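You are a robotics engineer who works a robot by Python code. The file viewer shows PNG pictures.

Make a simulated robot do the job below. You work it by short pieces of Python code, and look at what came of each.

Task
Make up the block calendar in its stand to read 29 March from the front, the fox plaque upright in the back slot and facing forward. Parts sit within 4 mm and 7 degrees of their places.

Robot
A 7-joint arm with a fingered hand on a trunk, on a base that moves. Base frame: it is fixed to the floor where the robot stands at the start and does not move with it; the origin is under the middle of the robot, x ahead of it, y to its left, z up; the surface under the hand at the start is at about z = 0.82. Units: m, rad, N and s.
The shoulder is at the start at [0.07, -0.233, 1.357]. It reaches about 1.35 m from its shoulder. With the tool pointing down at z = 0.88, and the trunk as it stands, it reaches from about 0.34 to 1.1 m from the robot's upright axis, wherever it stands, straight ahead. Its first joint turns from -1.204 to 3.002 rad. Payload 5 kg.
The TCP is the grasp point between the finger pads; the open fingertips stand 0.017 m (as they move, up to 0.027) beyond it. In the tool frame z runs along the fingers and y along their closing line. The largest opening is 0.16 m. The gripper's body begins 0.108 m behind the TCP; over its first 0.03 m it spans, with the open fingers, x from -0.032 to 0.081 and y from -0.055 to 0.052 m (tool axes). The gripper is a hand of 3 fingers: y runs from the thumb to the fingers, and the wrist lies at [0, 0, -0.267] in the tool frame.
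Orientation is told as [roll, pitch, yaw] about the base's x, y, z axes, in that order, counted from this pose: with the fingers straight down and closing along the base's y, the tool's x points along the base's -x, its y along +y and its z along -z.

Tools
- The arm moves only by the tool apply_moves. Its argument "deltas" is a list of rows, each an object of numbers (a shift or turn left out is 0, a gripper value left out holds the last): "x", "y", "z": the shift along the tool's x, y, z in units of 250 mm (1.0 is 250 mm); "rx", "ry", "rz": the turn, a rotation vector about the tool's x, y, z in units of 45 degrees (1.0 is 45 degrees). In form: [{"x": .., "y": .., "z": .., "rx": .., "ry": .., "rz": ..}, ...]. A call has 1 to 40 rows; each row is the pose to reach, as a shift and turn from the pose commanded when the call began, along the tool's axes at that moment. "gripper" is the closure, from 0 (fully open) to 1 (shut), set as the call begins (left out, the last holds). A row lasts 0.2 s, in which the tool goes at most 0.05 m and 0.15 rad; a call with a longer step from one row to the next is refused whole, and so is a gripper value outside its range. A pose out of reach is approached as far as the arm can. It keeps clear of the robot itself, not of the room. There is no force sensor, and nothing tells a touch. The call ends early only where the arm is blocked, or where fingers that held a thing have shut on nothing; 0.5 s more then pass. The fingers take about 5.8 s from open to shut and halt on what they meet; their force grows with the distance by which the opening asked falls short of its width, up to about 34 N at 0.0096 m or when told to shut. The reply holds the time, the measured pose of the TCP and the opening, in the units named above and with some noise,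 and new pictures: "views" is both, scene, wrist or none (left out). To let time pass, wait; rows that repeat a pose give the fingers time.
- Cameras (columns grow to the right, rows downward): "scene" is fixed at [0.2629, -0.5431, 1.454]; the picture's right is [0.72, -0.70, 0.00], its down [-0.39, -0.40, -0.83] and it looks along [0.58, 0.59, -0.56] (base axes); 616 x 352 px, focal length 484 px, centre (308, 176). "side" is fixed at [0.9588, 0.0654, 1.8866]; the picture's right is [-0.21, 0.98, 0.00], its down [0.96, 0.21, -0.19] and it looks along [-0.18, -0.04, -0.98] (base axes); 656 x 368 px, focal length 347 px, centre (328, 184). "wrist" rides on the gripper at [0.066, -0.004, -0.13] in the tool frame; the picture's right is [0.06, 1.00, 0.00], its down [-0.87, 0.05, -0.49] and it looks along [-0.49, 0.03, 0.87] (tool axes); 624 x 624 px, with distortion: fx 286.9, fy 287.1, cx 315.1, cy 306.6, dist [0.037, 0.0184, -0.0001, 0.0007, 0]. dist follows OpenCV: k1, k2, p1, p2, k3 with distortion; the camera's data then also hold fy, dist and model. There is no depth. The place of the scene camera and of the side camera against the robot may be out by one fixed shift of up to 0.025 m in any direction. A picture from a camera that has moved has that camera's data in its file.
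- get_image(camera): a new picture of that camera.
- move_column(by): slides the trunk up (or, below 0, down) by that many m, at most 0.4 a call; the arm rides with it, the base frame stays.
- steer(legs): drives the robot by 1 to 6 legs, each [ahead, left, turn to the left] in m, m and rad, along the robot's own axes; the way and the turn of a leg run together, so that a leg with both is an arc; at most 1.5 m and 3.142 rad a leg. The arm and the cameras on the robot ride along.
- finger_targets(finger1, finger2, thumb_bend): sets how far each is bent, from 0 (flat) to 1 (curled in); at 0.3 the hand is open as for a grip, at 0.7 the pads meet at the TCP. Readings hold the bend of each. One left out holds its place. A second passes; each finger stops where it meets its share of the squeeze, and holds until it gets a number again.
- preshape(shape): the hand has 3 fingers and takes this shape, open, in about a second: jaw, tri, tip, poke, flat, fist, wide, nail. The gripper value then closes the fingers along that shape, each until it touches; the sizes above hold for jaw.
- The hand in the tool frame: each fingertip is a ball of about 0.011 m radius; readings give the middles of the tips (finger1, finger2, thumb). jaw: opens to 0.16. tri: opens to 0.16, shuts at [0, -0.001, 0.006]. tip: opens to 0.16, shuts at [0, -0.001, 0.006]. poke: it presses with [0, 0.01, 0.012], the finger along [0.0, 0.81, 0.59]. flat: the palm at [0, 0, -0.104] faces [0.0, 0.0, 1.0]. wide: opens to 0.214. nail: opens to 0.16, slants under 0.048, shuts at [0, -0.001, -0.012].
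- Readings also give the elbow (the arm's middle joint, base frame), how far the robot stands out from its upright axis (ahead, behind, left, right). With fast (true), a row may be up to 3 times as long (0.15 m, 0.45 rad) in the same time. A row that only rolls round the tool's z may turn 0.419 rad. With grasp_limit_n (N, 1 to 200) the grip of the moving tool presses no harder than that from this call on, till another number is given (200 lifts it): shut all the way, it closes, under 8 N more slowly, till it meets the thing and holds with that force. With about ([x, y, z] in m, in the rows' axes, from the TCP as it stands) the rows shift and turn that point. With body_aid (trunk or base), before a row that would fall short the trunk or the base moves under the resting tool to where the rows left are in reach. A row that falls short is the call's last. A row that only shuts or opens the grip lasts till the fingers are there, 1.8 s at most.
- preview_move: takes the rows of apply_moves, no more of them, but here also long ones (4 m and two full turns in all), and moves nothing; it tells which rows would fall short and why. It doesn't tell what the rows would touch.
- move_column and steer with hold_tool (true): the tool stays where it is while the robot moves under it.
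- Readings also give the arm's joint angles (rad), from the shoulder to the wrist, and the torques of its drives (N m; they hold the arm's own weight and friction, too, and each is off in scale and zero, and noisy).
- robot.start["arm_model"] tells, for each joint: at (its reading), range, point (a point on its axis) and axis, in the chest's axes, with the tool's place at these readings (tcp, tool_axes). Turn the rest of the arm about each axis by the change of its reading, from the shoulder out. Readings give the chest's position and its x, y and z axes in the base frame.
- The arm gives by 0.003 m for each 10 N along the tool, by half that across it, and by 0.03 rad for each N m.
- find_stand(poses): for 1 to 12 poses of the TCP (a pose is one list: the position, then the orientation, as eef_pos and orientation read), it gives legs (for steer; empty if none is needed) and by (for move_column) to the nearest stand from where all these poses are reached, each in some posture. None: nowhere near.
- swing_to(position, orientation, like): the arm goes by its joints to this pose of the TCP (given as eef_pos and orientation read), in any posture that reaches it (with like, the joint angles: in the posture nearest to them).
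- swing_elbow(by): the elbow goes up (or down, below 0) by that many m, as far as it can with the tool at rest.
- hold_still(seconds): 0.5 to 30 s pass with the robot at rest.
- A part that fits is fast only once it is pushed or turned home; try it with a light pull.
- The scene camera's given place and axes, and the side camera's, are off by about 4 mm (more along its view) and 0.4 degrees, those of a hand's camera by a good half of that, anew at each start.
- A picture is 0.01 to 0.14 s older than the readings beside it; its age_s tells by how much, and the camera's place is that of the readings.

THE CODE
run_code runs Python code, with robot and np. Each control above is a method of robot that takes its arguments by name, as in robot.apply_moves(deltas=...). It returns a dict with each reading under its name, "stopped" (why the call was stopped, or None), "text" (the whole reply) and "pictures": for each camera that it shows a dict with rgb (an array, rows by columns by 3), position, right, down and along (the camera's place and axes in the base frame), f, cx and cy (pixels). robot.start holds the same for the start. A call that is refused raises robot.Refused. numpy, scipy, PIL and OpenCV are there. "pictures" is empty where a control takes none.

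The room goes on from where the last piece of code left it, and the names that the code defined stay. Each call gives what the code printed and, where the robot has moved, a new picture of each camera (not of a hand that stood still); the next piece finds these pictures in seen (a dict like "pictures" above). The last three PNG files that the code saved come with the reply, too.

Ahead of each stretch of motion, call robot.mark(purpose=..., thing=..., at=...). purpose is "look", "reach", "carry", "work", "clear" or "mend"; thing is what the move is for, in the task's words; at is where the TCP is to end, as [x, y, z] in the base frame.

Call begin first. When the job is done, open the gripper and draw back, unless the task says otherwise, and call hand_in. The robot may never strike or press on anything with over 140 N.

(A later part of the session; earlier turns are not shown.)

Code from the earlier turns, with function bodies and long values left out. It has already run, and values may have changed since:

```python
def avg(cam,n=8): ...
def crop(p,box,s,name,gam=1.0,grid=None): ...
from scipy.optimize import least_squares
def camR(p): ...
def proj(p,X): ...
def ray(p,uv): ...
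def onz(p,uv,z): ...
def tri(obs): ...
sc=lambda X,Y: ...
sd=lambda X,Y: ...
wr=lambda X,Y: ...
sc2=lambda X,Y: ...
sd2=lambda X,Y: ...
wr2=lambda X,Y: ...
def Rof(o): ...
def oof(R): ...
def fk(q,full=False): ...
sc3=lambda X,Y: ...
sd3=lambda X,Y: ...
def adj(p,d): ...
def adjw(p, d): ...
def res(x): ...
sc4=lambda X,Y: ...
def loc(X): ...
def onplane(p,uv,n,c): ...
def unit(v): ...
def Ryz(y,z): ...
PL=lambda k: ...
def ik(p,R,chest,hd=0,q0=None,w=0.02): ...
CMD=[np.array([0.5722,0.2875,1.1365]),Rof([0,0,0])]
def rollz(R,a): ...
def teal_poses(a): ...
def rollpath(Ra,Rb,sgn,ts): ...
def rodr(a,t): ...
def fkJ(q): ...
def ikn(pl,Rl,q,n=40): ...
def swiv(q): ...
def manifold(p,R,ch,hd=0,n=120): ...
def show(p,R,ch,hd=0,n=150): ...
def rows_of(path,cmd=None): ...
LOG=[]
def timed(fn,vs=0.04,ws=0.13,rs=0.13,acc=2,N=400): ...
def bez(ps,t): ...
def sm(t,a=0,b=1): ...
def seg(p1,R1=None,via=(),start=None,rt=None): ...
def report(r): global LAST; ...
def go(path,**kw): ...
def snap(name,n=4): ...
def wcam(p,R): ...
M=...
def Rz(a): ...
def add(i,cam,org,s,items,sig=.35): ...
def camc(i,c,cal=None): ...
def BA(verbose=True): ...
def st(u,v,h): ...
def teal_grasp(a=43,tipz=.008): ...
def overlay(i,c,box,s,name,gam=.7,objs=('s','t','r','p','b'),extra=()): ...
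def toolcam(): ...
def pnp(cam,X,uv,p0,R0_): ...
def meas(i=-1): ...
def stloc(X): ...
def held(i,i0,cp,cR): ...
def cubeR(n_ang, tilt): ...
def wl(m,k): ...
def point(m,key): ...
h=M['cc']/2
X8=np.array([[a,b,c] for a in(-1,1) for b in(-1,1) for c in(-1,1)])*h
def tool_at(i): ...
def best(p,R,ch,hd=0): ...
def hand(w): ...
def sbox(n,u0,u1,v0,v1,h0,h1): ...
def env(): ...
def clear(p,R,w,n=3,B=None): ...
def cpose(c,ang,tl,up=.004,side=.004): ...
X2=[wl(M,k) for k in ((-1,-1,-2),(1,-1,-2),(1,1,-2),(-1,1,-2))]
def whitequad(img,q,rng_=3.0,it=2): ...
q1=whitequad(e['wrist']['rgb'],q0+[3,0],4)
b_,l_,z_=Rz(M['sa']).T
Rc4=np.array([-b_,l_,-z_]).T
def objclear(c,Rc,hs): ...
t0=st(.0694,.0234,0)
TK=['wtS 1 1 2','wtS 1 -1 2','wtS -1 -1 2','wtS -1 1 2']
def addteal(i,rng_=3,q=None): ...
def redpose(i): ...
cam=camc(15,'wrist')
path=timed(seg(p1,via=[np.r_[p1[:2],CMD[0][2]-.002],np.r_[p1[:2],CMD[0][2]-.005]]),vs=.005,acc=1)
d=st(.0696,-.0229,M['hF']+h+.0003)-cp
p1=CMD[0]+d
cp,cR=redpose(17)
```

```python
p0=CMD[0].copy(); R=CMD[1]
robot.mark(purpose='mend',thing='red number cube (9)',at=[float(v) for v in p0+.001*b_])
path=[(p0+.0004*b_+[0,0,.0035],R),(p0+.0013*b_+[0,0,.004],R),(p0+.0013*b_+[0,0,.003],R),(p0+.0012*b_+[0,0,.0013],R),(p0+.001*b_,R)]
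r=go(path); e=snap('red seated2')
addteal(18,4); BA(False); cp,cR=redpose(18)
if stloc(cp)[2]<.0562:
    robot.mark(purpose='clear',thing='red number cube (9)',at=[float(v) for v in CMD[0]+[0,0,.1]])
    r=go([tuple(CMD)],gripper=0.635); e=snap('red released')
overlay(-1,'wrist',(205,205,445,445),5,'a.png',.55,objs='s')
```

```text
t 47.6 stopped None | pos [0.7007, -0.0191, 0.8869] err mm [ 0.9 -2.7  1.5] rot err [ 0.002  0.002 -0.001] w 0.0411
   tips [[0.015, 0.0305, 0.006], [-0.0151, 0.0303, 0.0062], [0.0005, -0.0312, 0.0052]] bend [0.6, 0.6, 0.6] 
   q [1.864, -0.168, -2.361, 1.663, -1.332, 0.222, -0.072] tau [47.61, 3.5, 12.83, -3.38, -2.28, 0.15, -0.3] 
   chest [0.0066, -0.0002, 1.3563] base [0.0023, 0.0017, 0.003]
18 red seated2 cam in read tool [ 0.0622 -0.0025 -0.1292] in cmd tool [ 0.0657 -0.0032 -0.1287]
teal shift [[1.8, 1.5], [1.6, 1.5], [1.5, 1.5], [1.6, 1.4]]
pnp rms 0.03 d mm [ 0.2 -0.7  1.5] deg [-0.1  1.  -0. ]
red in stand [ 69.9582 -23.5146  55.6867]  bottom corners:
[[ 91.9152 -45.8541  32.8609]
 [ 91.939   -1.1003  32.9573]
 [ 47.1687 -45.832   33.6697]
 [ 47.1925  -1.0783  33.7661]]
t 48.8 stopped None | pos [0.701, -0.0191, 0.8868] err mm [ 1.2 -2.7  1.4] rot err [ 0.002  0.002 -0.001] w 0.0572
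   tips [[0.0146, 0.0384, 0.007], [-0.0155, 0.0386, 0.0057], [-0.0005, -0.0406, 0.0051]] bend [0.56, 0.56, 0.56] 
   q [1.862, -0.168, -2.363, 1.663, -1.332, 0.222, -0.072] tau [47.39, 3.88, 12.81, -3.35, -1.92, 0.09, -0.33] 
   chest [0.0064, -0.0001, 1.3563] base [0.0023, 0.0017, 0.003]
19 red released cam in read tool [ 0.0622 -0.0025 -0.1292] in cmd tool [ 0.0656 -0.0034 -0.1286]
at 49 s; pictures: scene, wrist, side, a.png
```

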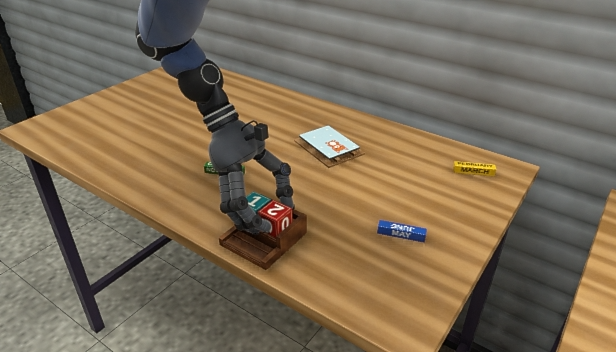

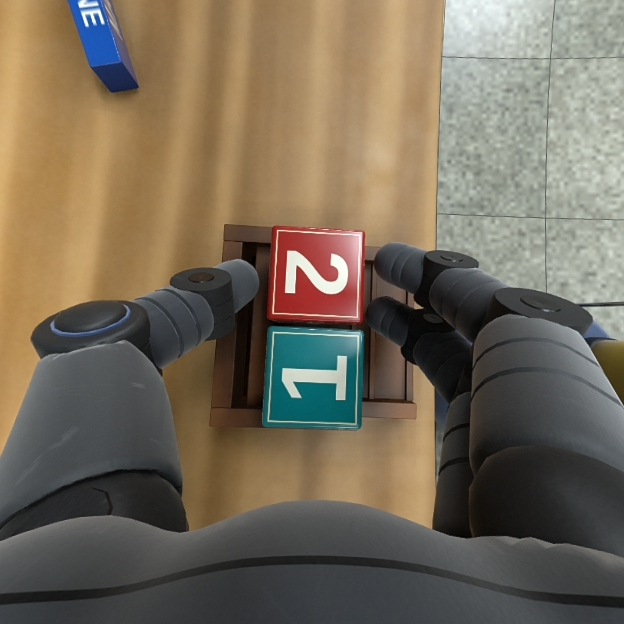

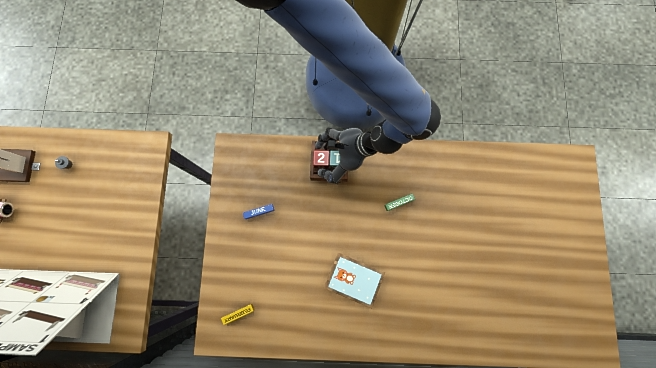

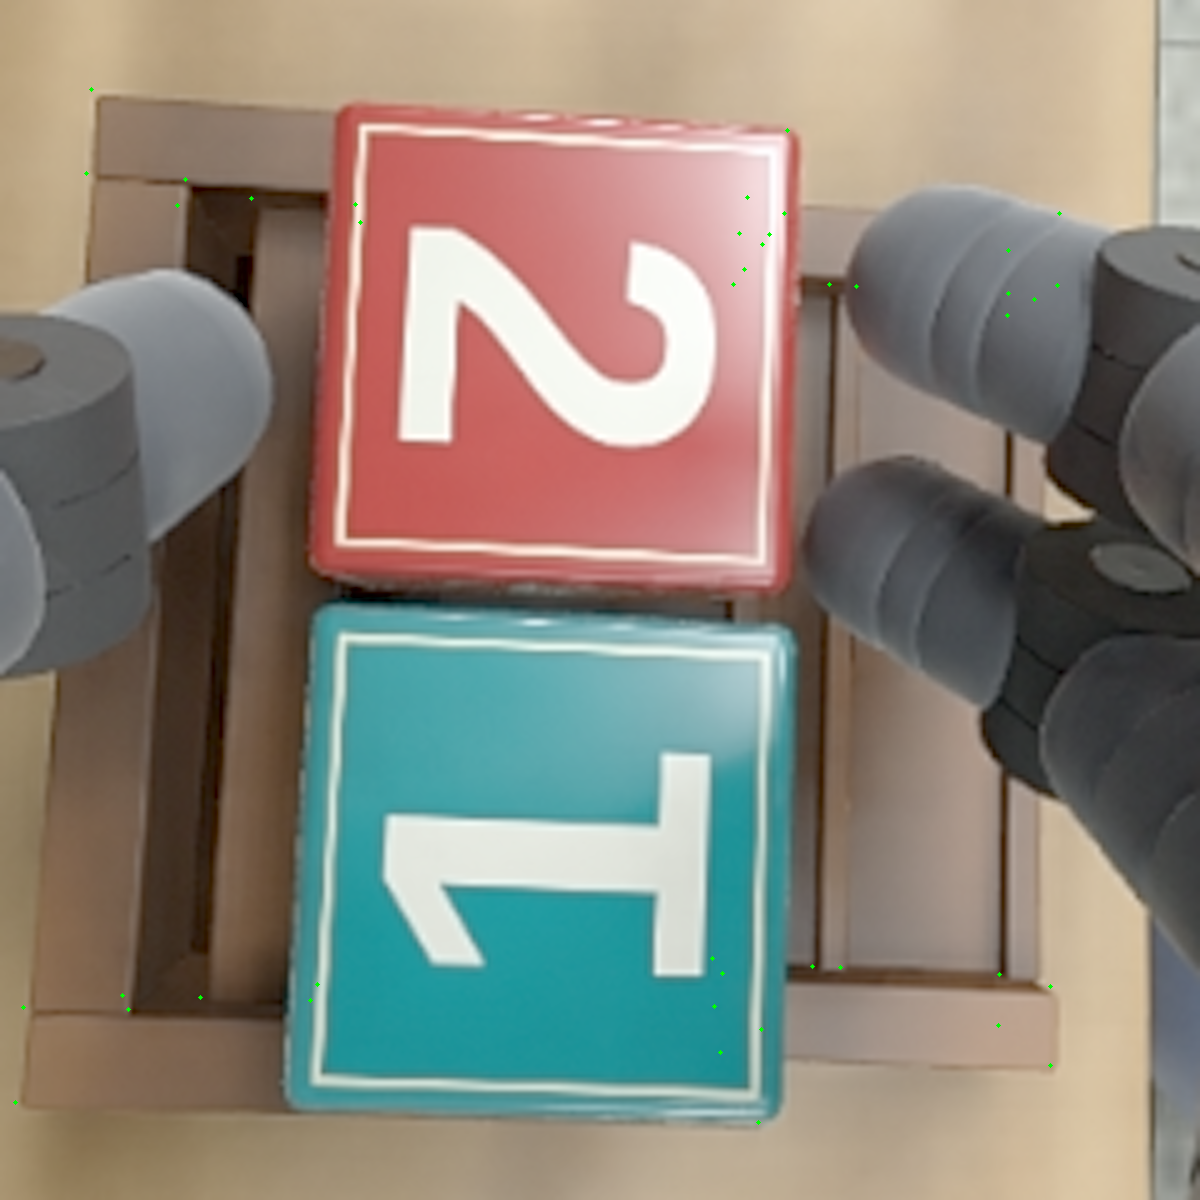

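```python
addteal(19,4); BA(False); cp,cR=redpose(19)
_env=env
def env(): return _env()+[sbox('red',.047,.0925,-.046,-.001,.0315,.0765)]
ENV=env()
pt,Rt=tool_at(19); print((pt-CMD[0])*1000)
Rb=Ryz(Rz(M['ba'])[:,1],-z_); pb=np.array([M['bx'],M['by'],M['zt']+.0165+.0055]); AH=.17
p0=CMD[0].copy(); pe=pb+[-AH,0,.055]
f=seg(pe,Rb,via=[p0+[0,0.01,.07],p0+[0,0.01,.11],(p0+pe)/2+[0,0,.07]],rt=(.2,.95)); path=timed(f,vs=.04,ws=.14,acc=3)
print(len(path),[clear(p,R,min(.112,.057+.0056*i),1)[0] for i,(p,R) in enumerate(path)])
pv=robot.preview_move(deltas=rows_of(path)); print(pv['text'])
if pv['text'].startswith('every') and stloc(cp)[2]<.0555:
    robot.mark(purpose='reach',thing='yellow month bar (March)',at=[float(v) for v in pb])
    r=go(path,gripper=0.31)
    r=robot.steer(legs=[[AH,0,0]]); CMD[0]=CMD[0]+[AH,0,0]; report(r); print(r['text'])
    e=snap('bar pre'); print(meas()[0]-CMD[0],e['scene']['position'],e['side']['position'])
    overlay(-1,'wrist',(225,195,405,295),7,'a.png',.7,objs='b')
```

```text
teal shift [[1.5, 1.2], [1.4, 1.2], [1.3, 1.2], [1.4, 1.1]]
pnp rms 0.03 d mm [ 0.4 -1.2 -0.1] deg [-0.5  0.6 -0.1]
red in stand [ 70.055  -24.0624  54.0106]  bottom corners:
[[ 92.1232 -46.6561  31.5451]
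 [ 92.2252  -1.9036  31.2147]
 [ 47.3724 -46.5504  32.0568]
 [ 47.4743  -1.7979  31.7264]]
[-0.2033 -0.2992 -1.3232]
16 [(4.6, 'red', 'f20'), (7.0, 'red', 'f20'), (24.4, 'red', 'f20'), (35.5, 'red', 'f20'), (39.9, 'red', 'f20'), (41.4, 'red', 'f20'), (41.9, 'red', 'f20'), (48.7, 'red', 'f20'), (56.1, 'red', 'f10'), (76.5, 'upwall', 'f10'), (93.7, 'upwall', 'f10'), (84.2, 'blue', 'f10'), (74.6, 'blue', 'f10'), (70.0, 'table', 'f10'), (63.3, 'table', 'f10'), (59.8, 'table', 'f10')]
every row is in reach
fingertips at the last pose, as now bent (base frame): [[0.977, -0.14, 0.889], [1.001, -0.122, 0.89], [1.038, -0.195, 0.891]]
t 52.4 stopped None | pos [1.0133, -0.1617, 0.896] err mm [ 0.7 -0.6 -0.5] rot err [-0.001  0.005 -0.001] w 0.1093
   tips [[0.0138, 0.065, 0.0064], [-0.0154, 0.0647, 0.006], [0.0002, -0.067, 0.0049]] bend [0.43, 0.43, 0.43] 
   q [1.688, 0.202, -2.206, 0.913, -1.134, 0.45, 0.127] tau [60.37, -0.81, 14.91, -7.03, -0.17, 0.29, -0.32] 
   chest [0.0078, -0.0033, 1.3558] base [0.0023, 0.0017, 0.003]
t 54.7 stopped None | pos [1.1862, -0.1585, 0.8966] err mm [3.6 2.6 0.1] rot err [-0.003  0.002  0.001] w 0.1093
   tips [[0.0138, 0.065, 0.0064], [-0.0154, 0.0647, 0.006], [0.0002, -0.067, 0.0049]] bend [0.43, 0.43, 0.43] 
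   q [1.688, 0.202, -2.206, 0.915, -1.133, 0.447, 0.129] tau [60.87, -0.82, 14.88, -7.26, -0.16, 0.19, -0.24] 
   chest [0.1806, -0.0033, 1.3569] base [0.1731, 0.0014, 0.003]
time_s: 54.7
eef_pos: [1.1862, -0.1585, 0.8966]
orientation: [-0.001, 0.003, 0.649]
grip_width: 0.1093
shape: jaw
bend: [0.43, 0.43, 0.43]
fingertips: [[0.0138, 0.065, 0.0064], [-0.0154, 0.0647, 0.006], [0.0002, -0.067, 0.0049]]
joint angles: [1.688, 0.202, -2.206, 0.915, -1.133, 0.447, 0.129]
joint torques: [60.87, -0.82, 14.88, -7.26, -0.16, 0.19, -0.24]
elbow: [0.7984, -0.3164, 1.4009]
trunk travel left (down, up): [-0.748, 0.192]
robot x, y, heading: [0.1731, 0.0014, 0.003]
stands out: [1.083, 0.28, 0.28, 0.422]
chest position: [0.1806, -0.0033, 1.3569]
chest axes: [[1.0, 0.0015, -0.0065], [-0.0015, 1.0, 0.0026], [0.0065, -0.0026, 1.0]]
20 bar pre cam in read tool [ 0.0662 -0.0042 -0.1288] in cmd tool [ 0.0614 -0.0042 -0.1291]
[ 0.0033  0.0024 -0.0012] [ 0.2629 -0.5431  1.454 ] [0.9588 0.0654 1.8866]
at 55 s; pictures: scene, wrist, side, a.png
```

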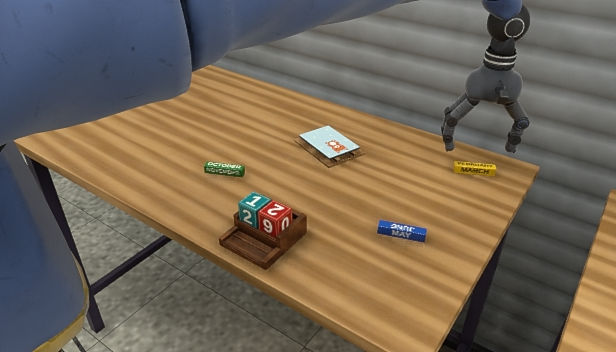

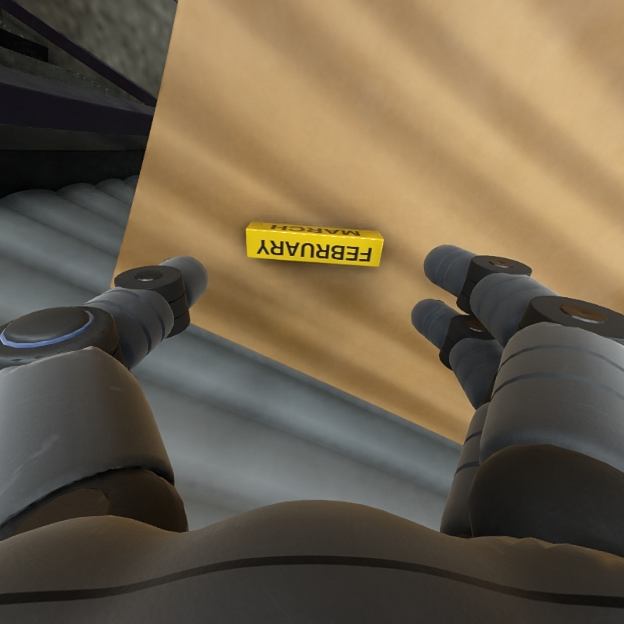

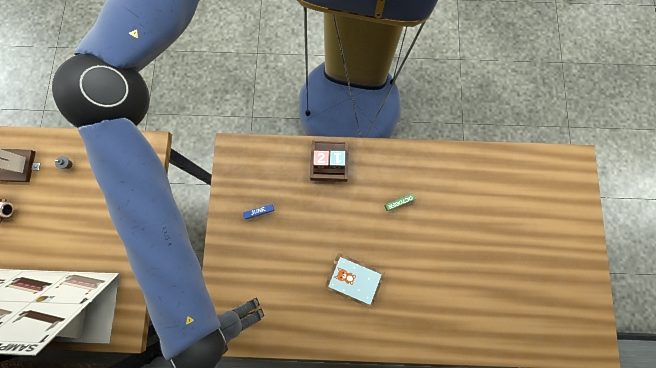

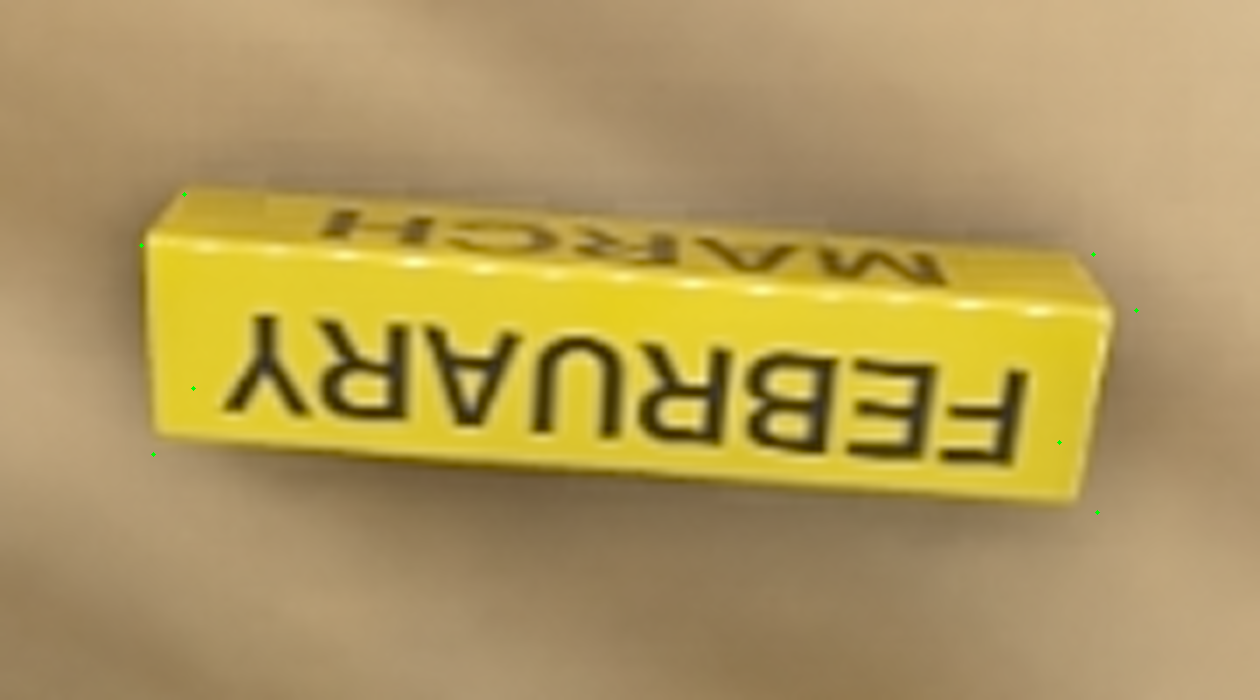

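```python
uvb=np.array([(183,184),(1075,251),(1116,312),(1077,505),(154,435),(142,235)])/7+[225,195]
KB=np.array([(-1,-1,-1),(-1,1,-1),(-1,1,1),(1,1,1),(1,-1,1),(-1,-1,1)])
cam=camc(20,'wrist')
f=lambda x:(proj(cam,np.array([x[0],x[1],M['zt']+x[5]/2+.0002])+(KB*[x[4]/2,x[3]/2,x[5]/2])@Rz(x[2]).T)-uvb).ravel()
s=least_squares(f,[M['bx'],M['by'],M['ba'],.09,.02,.02],x_scale=.01); print(s.x,np.degrees(s.x[2]),s.fun.round(1))
for L,w in ((.0895,.0195),(.09,.02)):
    cp,cR=pnp(cam,KB*[w/2,L/2,w/2],uvb,np.array([M['bx'],M['by'],M['zt']+.01]),Rz(M['ba']))
tipsw=meas()[0]+np.array(LAST['fingertips'])@meas()[1].T
overlay(-1,'scene',(430,110,540,190),11,'a.png',.6,objs='b',extra=tipsw)
overlay(-1,'scene',(210,180,315,275),11,'b.png',.7,objs='')
```

```text
[ 1.1825 -0.1625  0.6361  0.0904  0.0193  0.0204] 36.44798638378527 [ 0.4 -0.  -0.1  0.3  0.  -0.3  0.  -0.1 -0.4  0.1  0.  -0. ]
pnp rms 0.24 d mm [-0.6 -1.7  2.3] deg [-0.7  0.6 -0.8]
pnp rms 0.41 d mm [-0.2 -1.4  0.9] deg [-0.4  0.3 -0.8]
at 55 s; pictures: a.png, b.png
```

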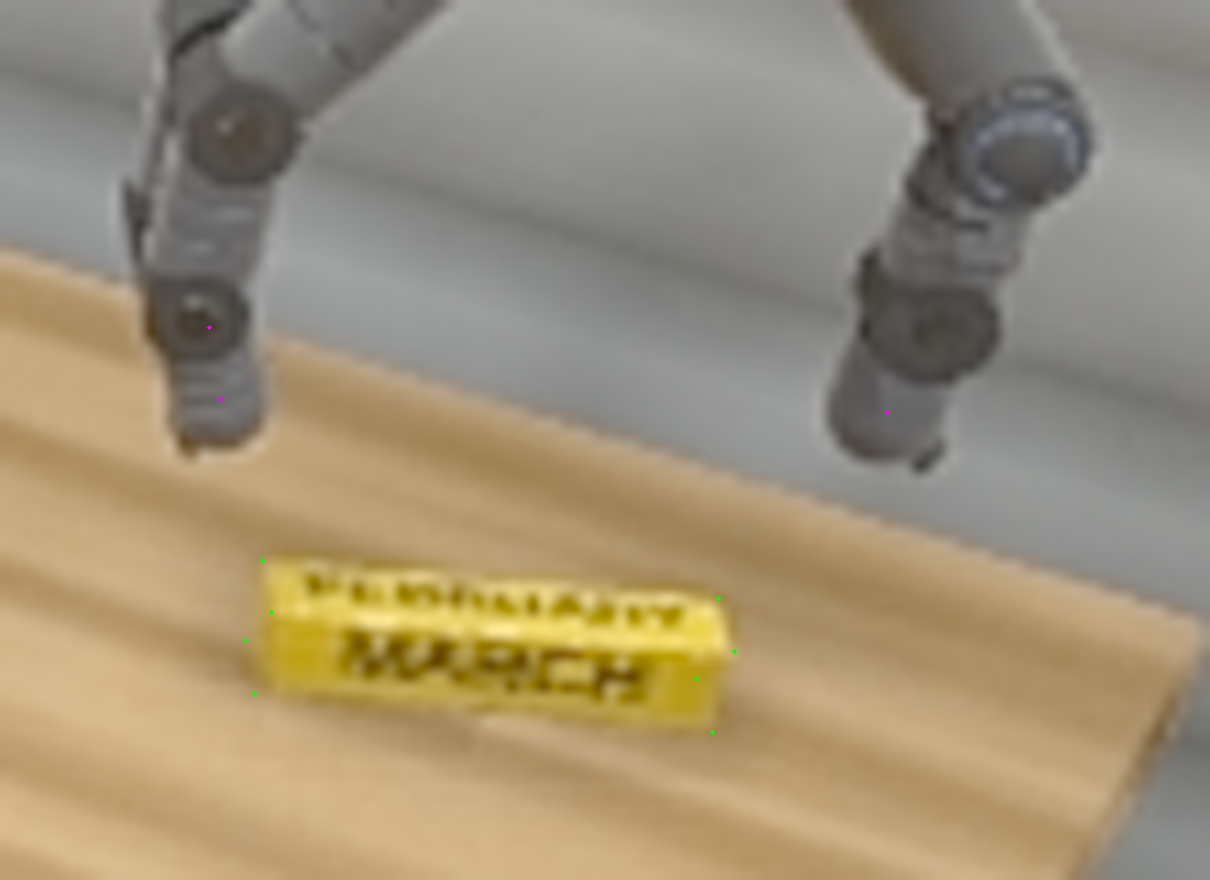

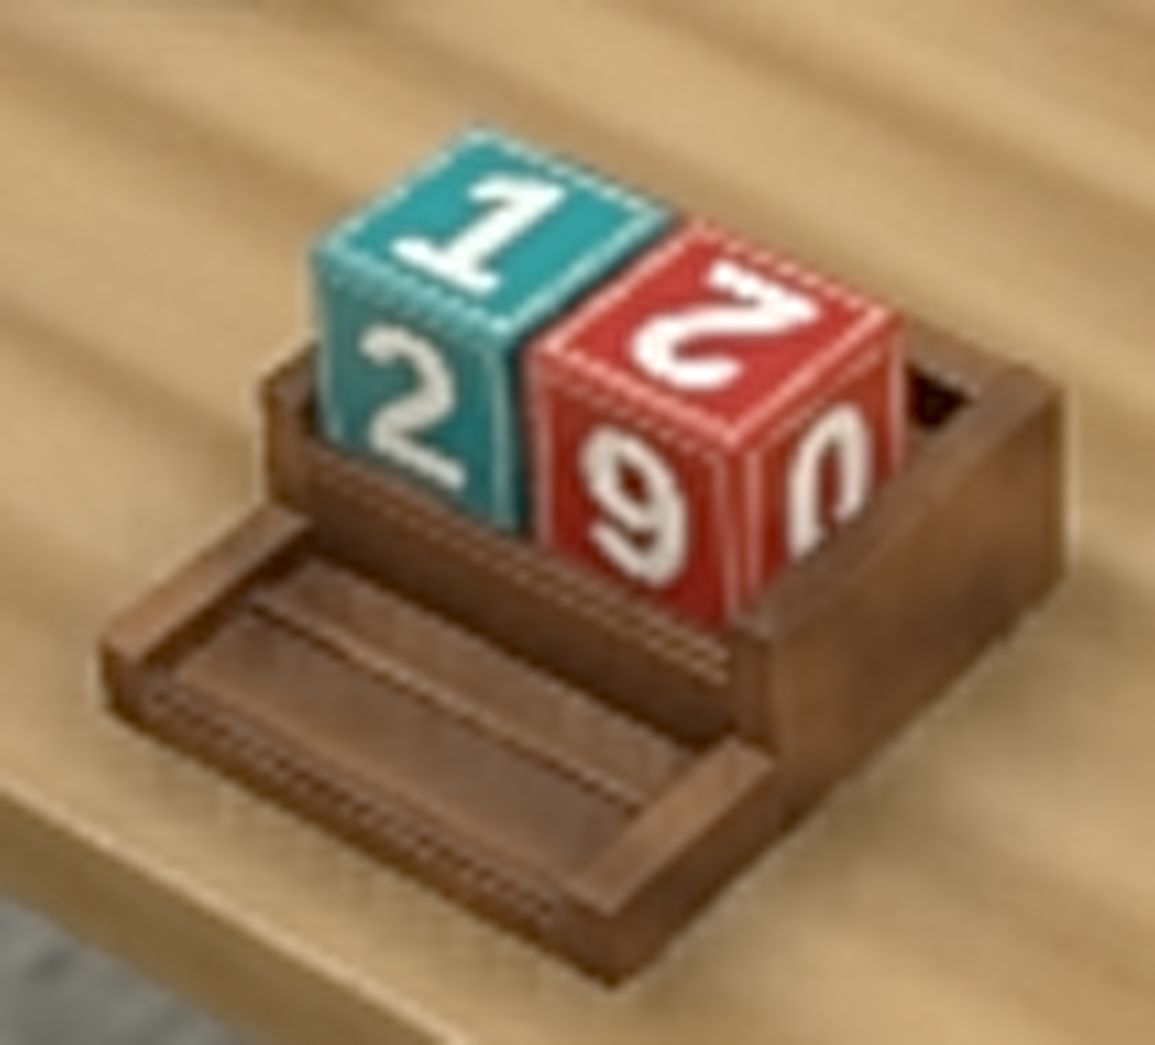

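```python
pt,Rt=tool_at(20); CMD[0]=pt
bc=np.array([1.1826,-.1626,M['zt']+.0106]); Rbar=Rz(.6361); BH=np.array([.01,.045,.01])
Rb=Ryz(Rbar[:,1],-z_); pb=bc+[0,0,.0062+.0055]+.0003*Rbar[:,1]
r=go(timed(seg(pb,Rb,via=[pb+[0,0,.03]],rt=(0,.6)),vs=.02),gripper=0.345); e=snap('bar at')
overlay(-1,'wrist',(175,225,475,345),4.4,'a.png',.7,objs='',extra=bc+(KB*BH)@Rbar.T)
```

```text
t 56.2 stopped None | pos [1.1803, -0.1627, 0.844] err mm [-2.1 -0.3  2.2] rot err [-0.003  0.002  0.005] w 0.1046
   tips [[0.0147, 0.0627, 0.0074], [-0.0157, 0.0636, 0.0073], [-0.0001, -0.0629, 0.005]] bend [0.44, 0.44, 0.44] 
   q [1.625, 0.199, -2.204, 0.883, -1.098, 0.417, 0.133] tau [60.64, -1.06, 13.79, -6.37, -0.13, 0.16, -0.23] 
   chest [0.1797, -0.0023, 1.3565] base [0.1728, 0.0014, 0.003]
21 bar at cam in read tool [ 0.0654 -0.005  -0.1294] in cmd tool [ 0.0669 -0.0042 -0.1318]
at 56 s; pictures: scene, wrist, side, a.png
```

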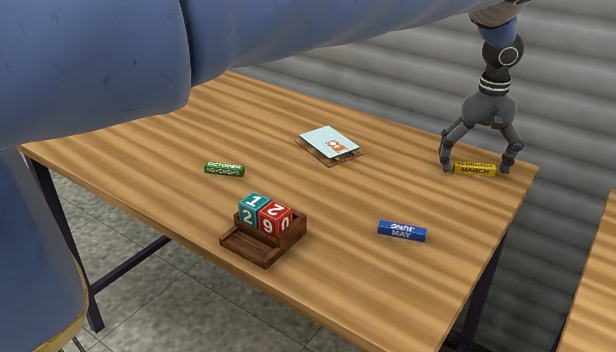

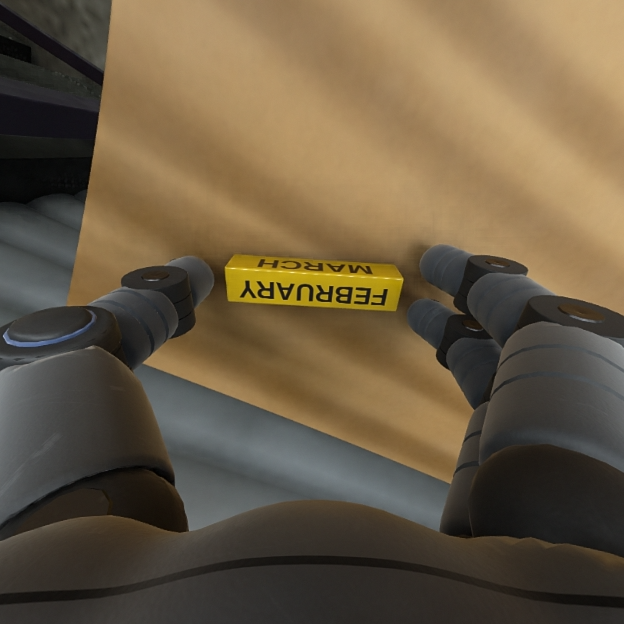

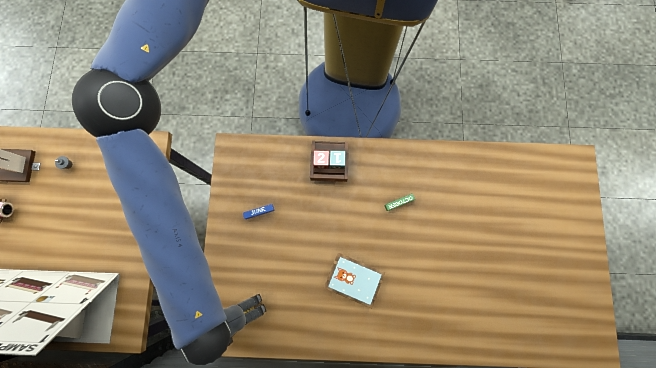

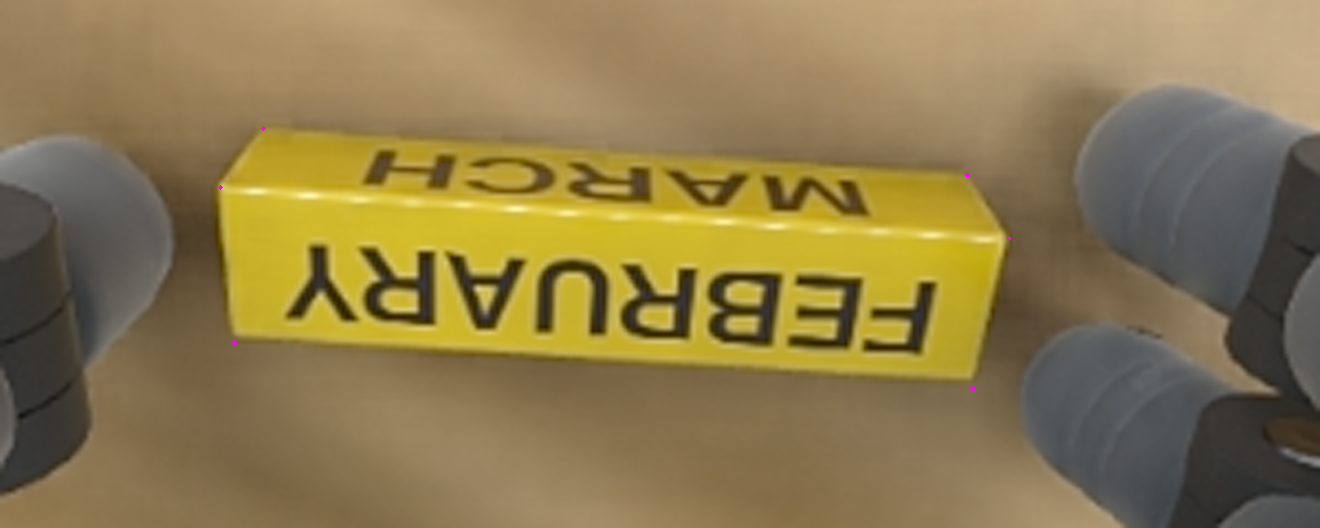

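```python
uvb=np.array([(263,127),(966,173),(1010,238),(972,381),(232,337),(218,185)])/4.4+[175,225]
BV=KB*[.0097,.0449,.0097]
gp,gR=pnp(toolcam(),BV,uvb,Rb.T@(bc-pb),Rb.T@Rbar); print(gp)
T=toolcam(); print((proj(T,LAST['fingertips'])-[175,225])*4.4)
for uv_,z in (((1172,174),.0065),((1103,402),.0065),((68,236),.005)): print(onz(T,np.array(uv_)/4.4+[175,225],z))
```

```text
pnp rms 0.25 d mm [-0.4 -0.2  1.2] deg [0.2 0.5 0.5]
[-0.0004 -0.0005  0.0129]
[[1167.5366  184.3324]
 [1107.692   409.5478]
 [  77.8986  246.5569]]
[0.0163 0.0624 0.0065]
[-0.0142  0.0623  0.0065]
[ 0.0012 -0.0638  0.005 ]
at 56 s; pictures: none, as the robot has not moved
```

```python
p1=CMD[0]+CMD[1]@[-.0013,0,.0006]
r=go([(p1,CMD[1])]*4,gripper=1.0,grasp_limit_n=8); e=snap('bar grasp')
overlay(-1,'wrist',(175,225,475,345),4.4,'a.png',.7,objs='')
overlay(-1,'scene',(430,120,540,190),11,'b.png',.6,objs='')
```

```text
t 57.4 stopped None | pos [1.1819, -0.1624, 0.8438] err mm [-1.6 -0.8  2.6] rot err [-0.003  0.002  0.005] w 0.0887
   tips [[0.0149, 0.0524, 0.0062], [-0.0153, 0.0529, 0.0075], [0.0005, -0.0582, 0.005]] bend [0.49, 0.49, 0.47] 
   q [1.623, 0.195, -2.204, 0.878, -1.098, 0.417, 0.131] tau [59.36, -2.17, 13.76, -6.02, -0.12, 0.1, -0.28] 
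   chest [0.1796, -0.0022, 1.3565] base [0.1728, 0.0014, 0.003]
22 bar grasp cam in read tool [ 0.0645 -0.0038 -0.1285] in cmd tool [ 0.0659 -0.0037 -0.1313]
at 57 s; pictures: scene, wrist, side, a.png, b.png
```

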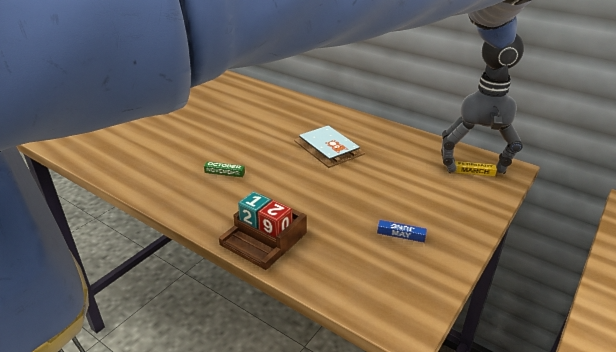

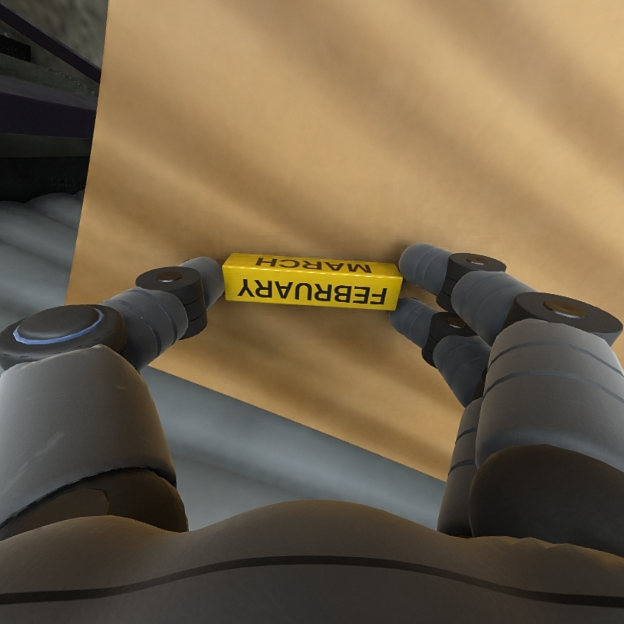

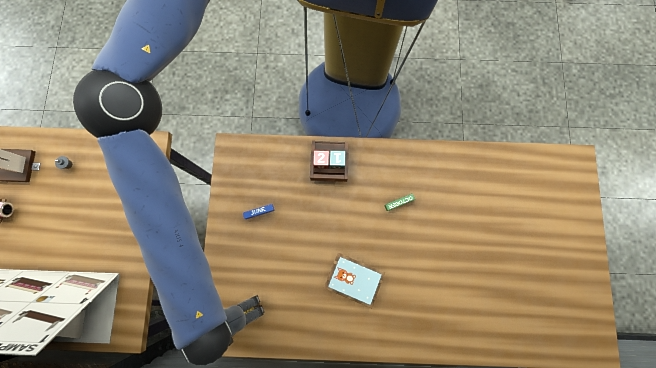

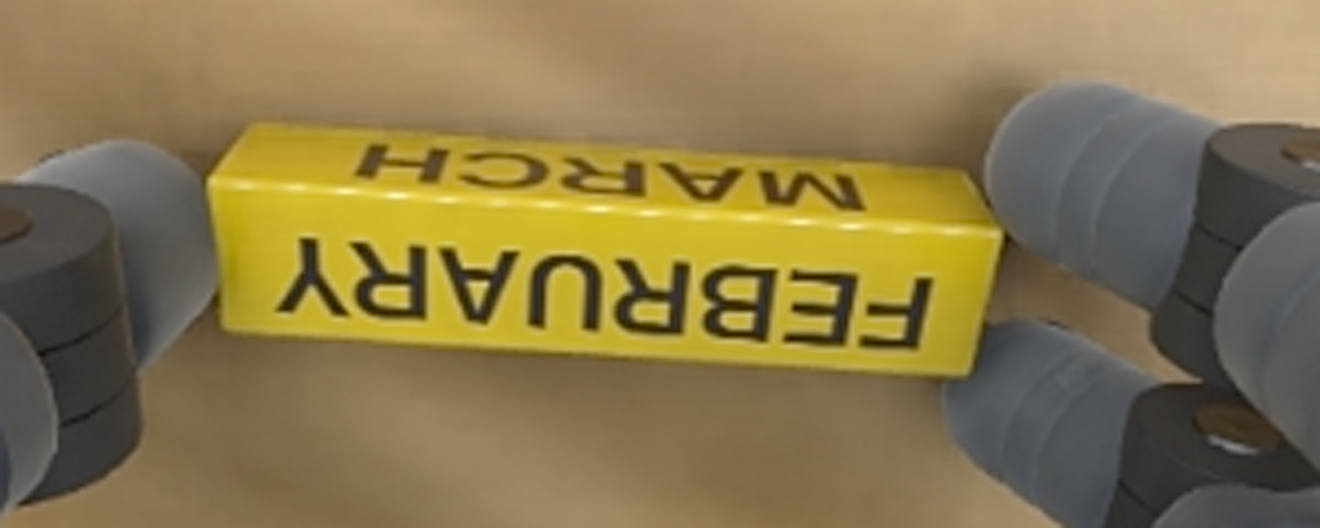

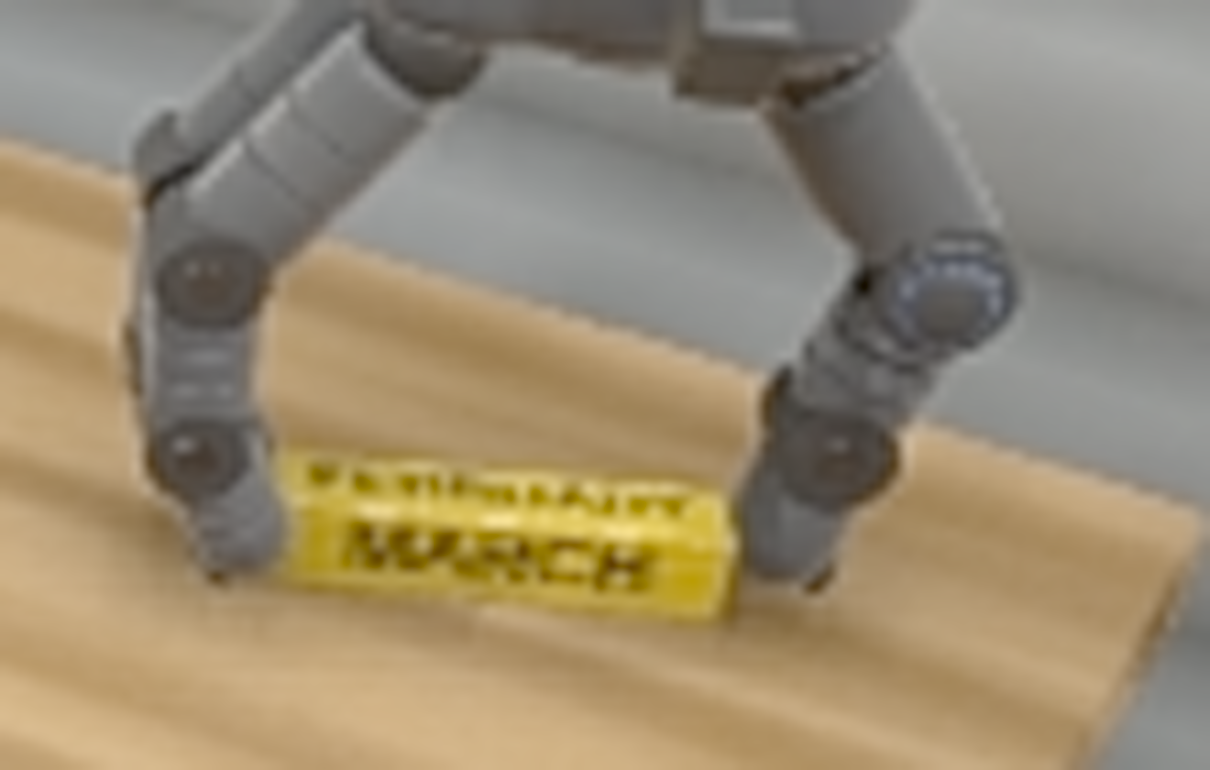

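```python
uvb=np.array([(252,121),(962,169),(1006,233),(968,378),(221,332),(206,179)])/4.4+[175,225]
gp,gR=pnp(toolcam(),BV,uvb,gp,Rb.T@Rbar); print(gp)
b_,l_,z_=Rz(M['sa']).T
Rd=Rz(M['sa'])@gR.T; pd=st(.0153,0,M['hf']+.010+.0035)-Rd@gp
print(clear(pd,Rd,.089,5))
ph=pd+[0,0,.016]-.005*b_; p0=CMD[0].copy()
f=seg(ph,Rd,via=[p0+[0,0,.09],p0*.7+ph*.3+[0,0,.09],ph+[0.05,0,.14],ph+[-.03,-.005,.17],ph+[-.005,0,.09]],rt=(.1,.7))
path=timed(f,vs=.042,ws=.1,acc=4); print(len(path))
for p,R in path[-10:]: print(p,objclear(p+R@gp,R@gR,BH),clear(p,R,.089,1))
pv=robot.preview_move(deltas=rows_of(path)); print(pv['text'])
```

```text
pnp rms 0.21 d mm [ 1.  -0.9 -1. ] deg [0.3 0.4 0.6]
[ 0.0006 -0.0014  0.0118]
[(-0.2, 'lowwall', 'f10'), (0.4, 'lowwall', 'th0'), (1.0, 'upwall', 'f20'), (4.8, 'lip', 'f20'), (4.8, 'shelf', 'f20')]
21
[ 0.8233 -0.0599  0.9805] (97.7, 'red') [(93.1, 'red', 'f10')]
[ 0.7833 -0.0494  0.9862] (78.9, 'red') [(79.5, 'red', 'f10')]
[ 0.7432 -0.039   0.9902] (72.4, 'red') [(77.1, 'teal', 'f10')]
[ 0.7028 -0.0288  0.9911] (73.2, 'red') [(78.0, 'teal', 'f10')]
[ 0.6631 -0.019   0.9838] (66.0, 'red') [(70.9, 'teal', 'f20')]
[ 0.6368 -0.0121  0.9543] (45.9, 'red') [(46.9, 'teal', 'f20')]
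[ 0.6342 -0.0103  0.9212] (30.4, 'red') [(22.4, 'teal', 'f20')]
[ 0.6358 -0.0099  0.8963] (26.2, 'upwall') [(14.6, 'teal', 'f20')]
[ 0.6371 -0.0097  0.8796] (19.4, 'lowwall') [(9.1, 'upwall', 'f20')]
[ 0.6376 -0.0097  0.8713] (11.1, 'lowwall') [(6.3, 'upwall', 'f20')]
every row is in reach
fingertips at the last pose, as now bent (base frame): [[0.612, 0.038, 0.866], [0.641, 0.044, 0.866], [0.648, -0.067, 0.868]]
at 57 s; pictures: scene, wrist, side
```

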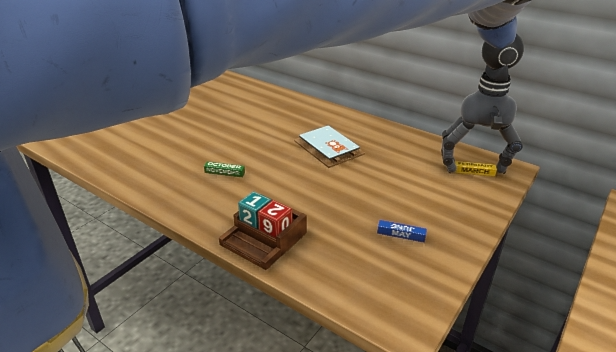

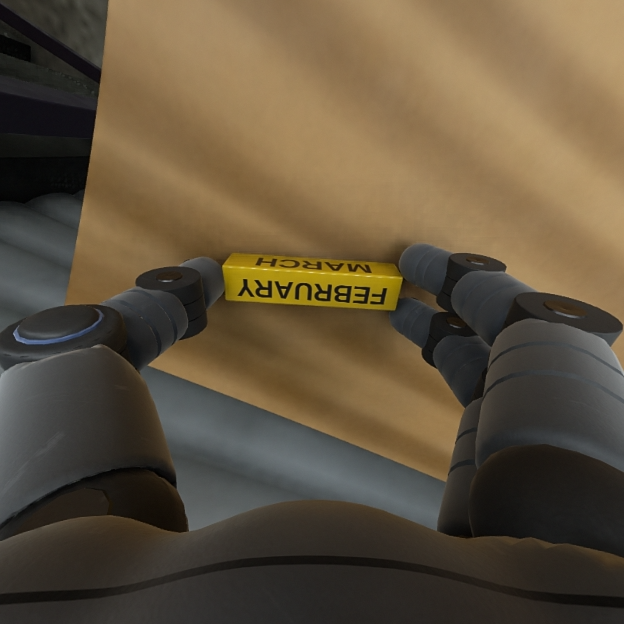

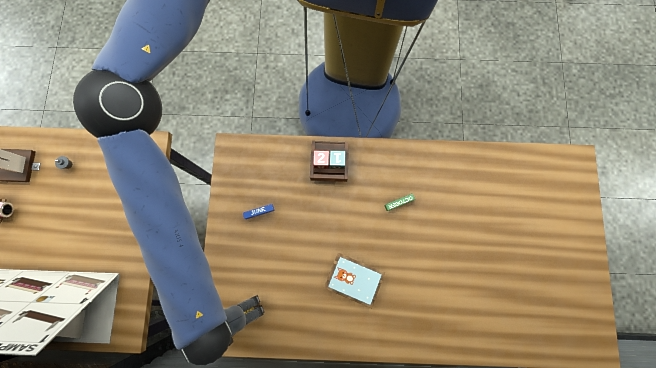

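```python
robot.mark(purpose='carry',thing='yellow month bar (March)',at=[float(v) for v in pd])
def ymask(img):
    a=np.asarray(img,float); return (a[...,2]<.38*a[...,1])&(a[...,1]>.75*a[...,0])&(a[...,1]>70)
m0=ymask(LOG[22]['wrist']['rgb'])[240:320,210:415]
r=go(path[:3],views='wrist'); m1=ymask(r['pictures']['wrist']['rgb'])[240:320,210:415]; iou=(m0&m1).sum()/(m0|m1).sum(); print('iou',iou)
if iou>.75:
    r=go(path[3:])
e=snap('bar hover')
overlay(-1,'wrist',(185,215,455,415),4.8,'a.png',.55,objs='s')
overlay(-1,'scene',(195,180,315,280),11,'b.png',.6,objs='s')
```

```text
t 59.2 stopped None | pos [1.1606, -0.155, 0.8864] err mm [-1.1  0.4  2.6] rot err [-0.003  0.002  0.005] w 0.0737
   tips [[0.0153, 0.0223, 0.0066], [-0.0151, 0.0539, 0.0074], [0.0003, -0.0588, 0.0053]] bend [0.64, 0.48, 0.47] 
   q [1.684, 0.25, -2.161, 1.019, -1.136, 0.374, 0.182] tau [58.87, -2.42, 15.78, -5.63, -0.23, 0.26, -0.28] 
   chest [0.1796, -0.0024, 1.3565] base [0.1728, 0.0014, 0.003]
iou 0.35361366622864654
23 bar hover cam in read tool [ 0.0667 -0.0047 -0.1283] in cmd tool [ 0.0669 -0.004  -0.1311]
at 62 s; pictures: scene, wrist, side, a.png, b.png
```

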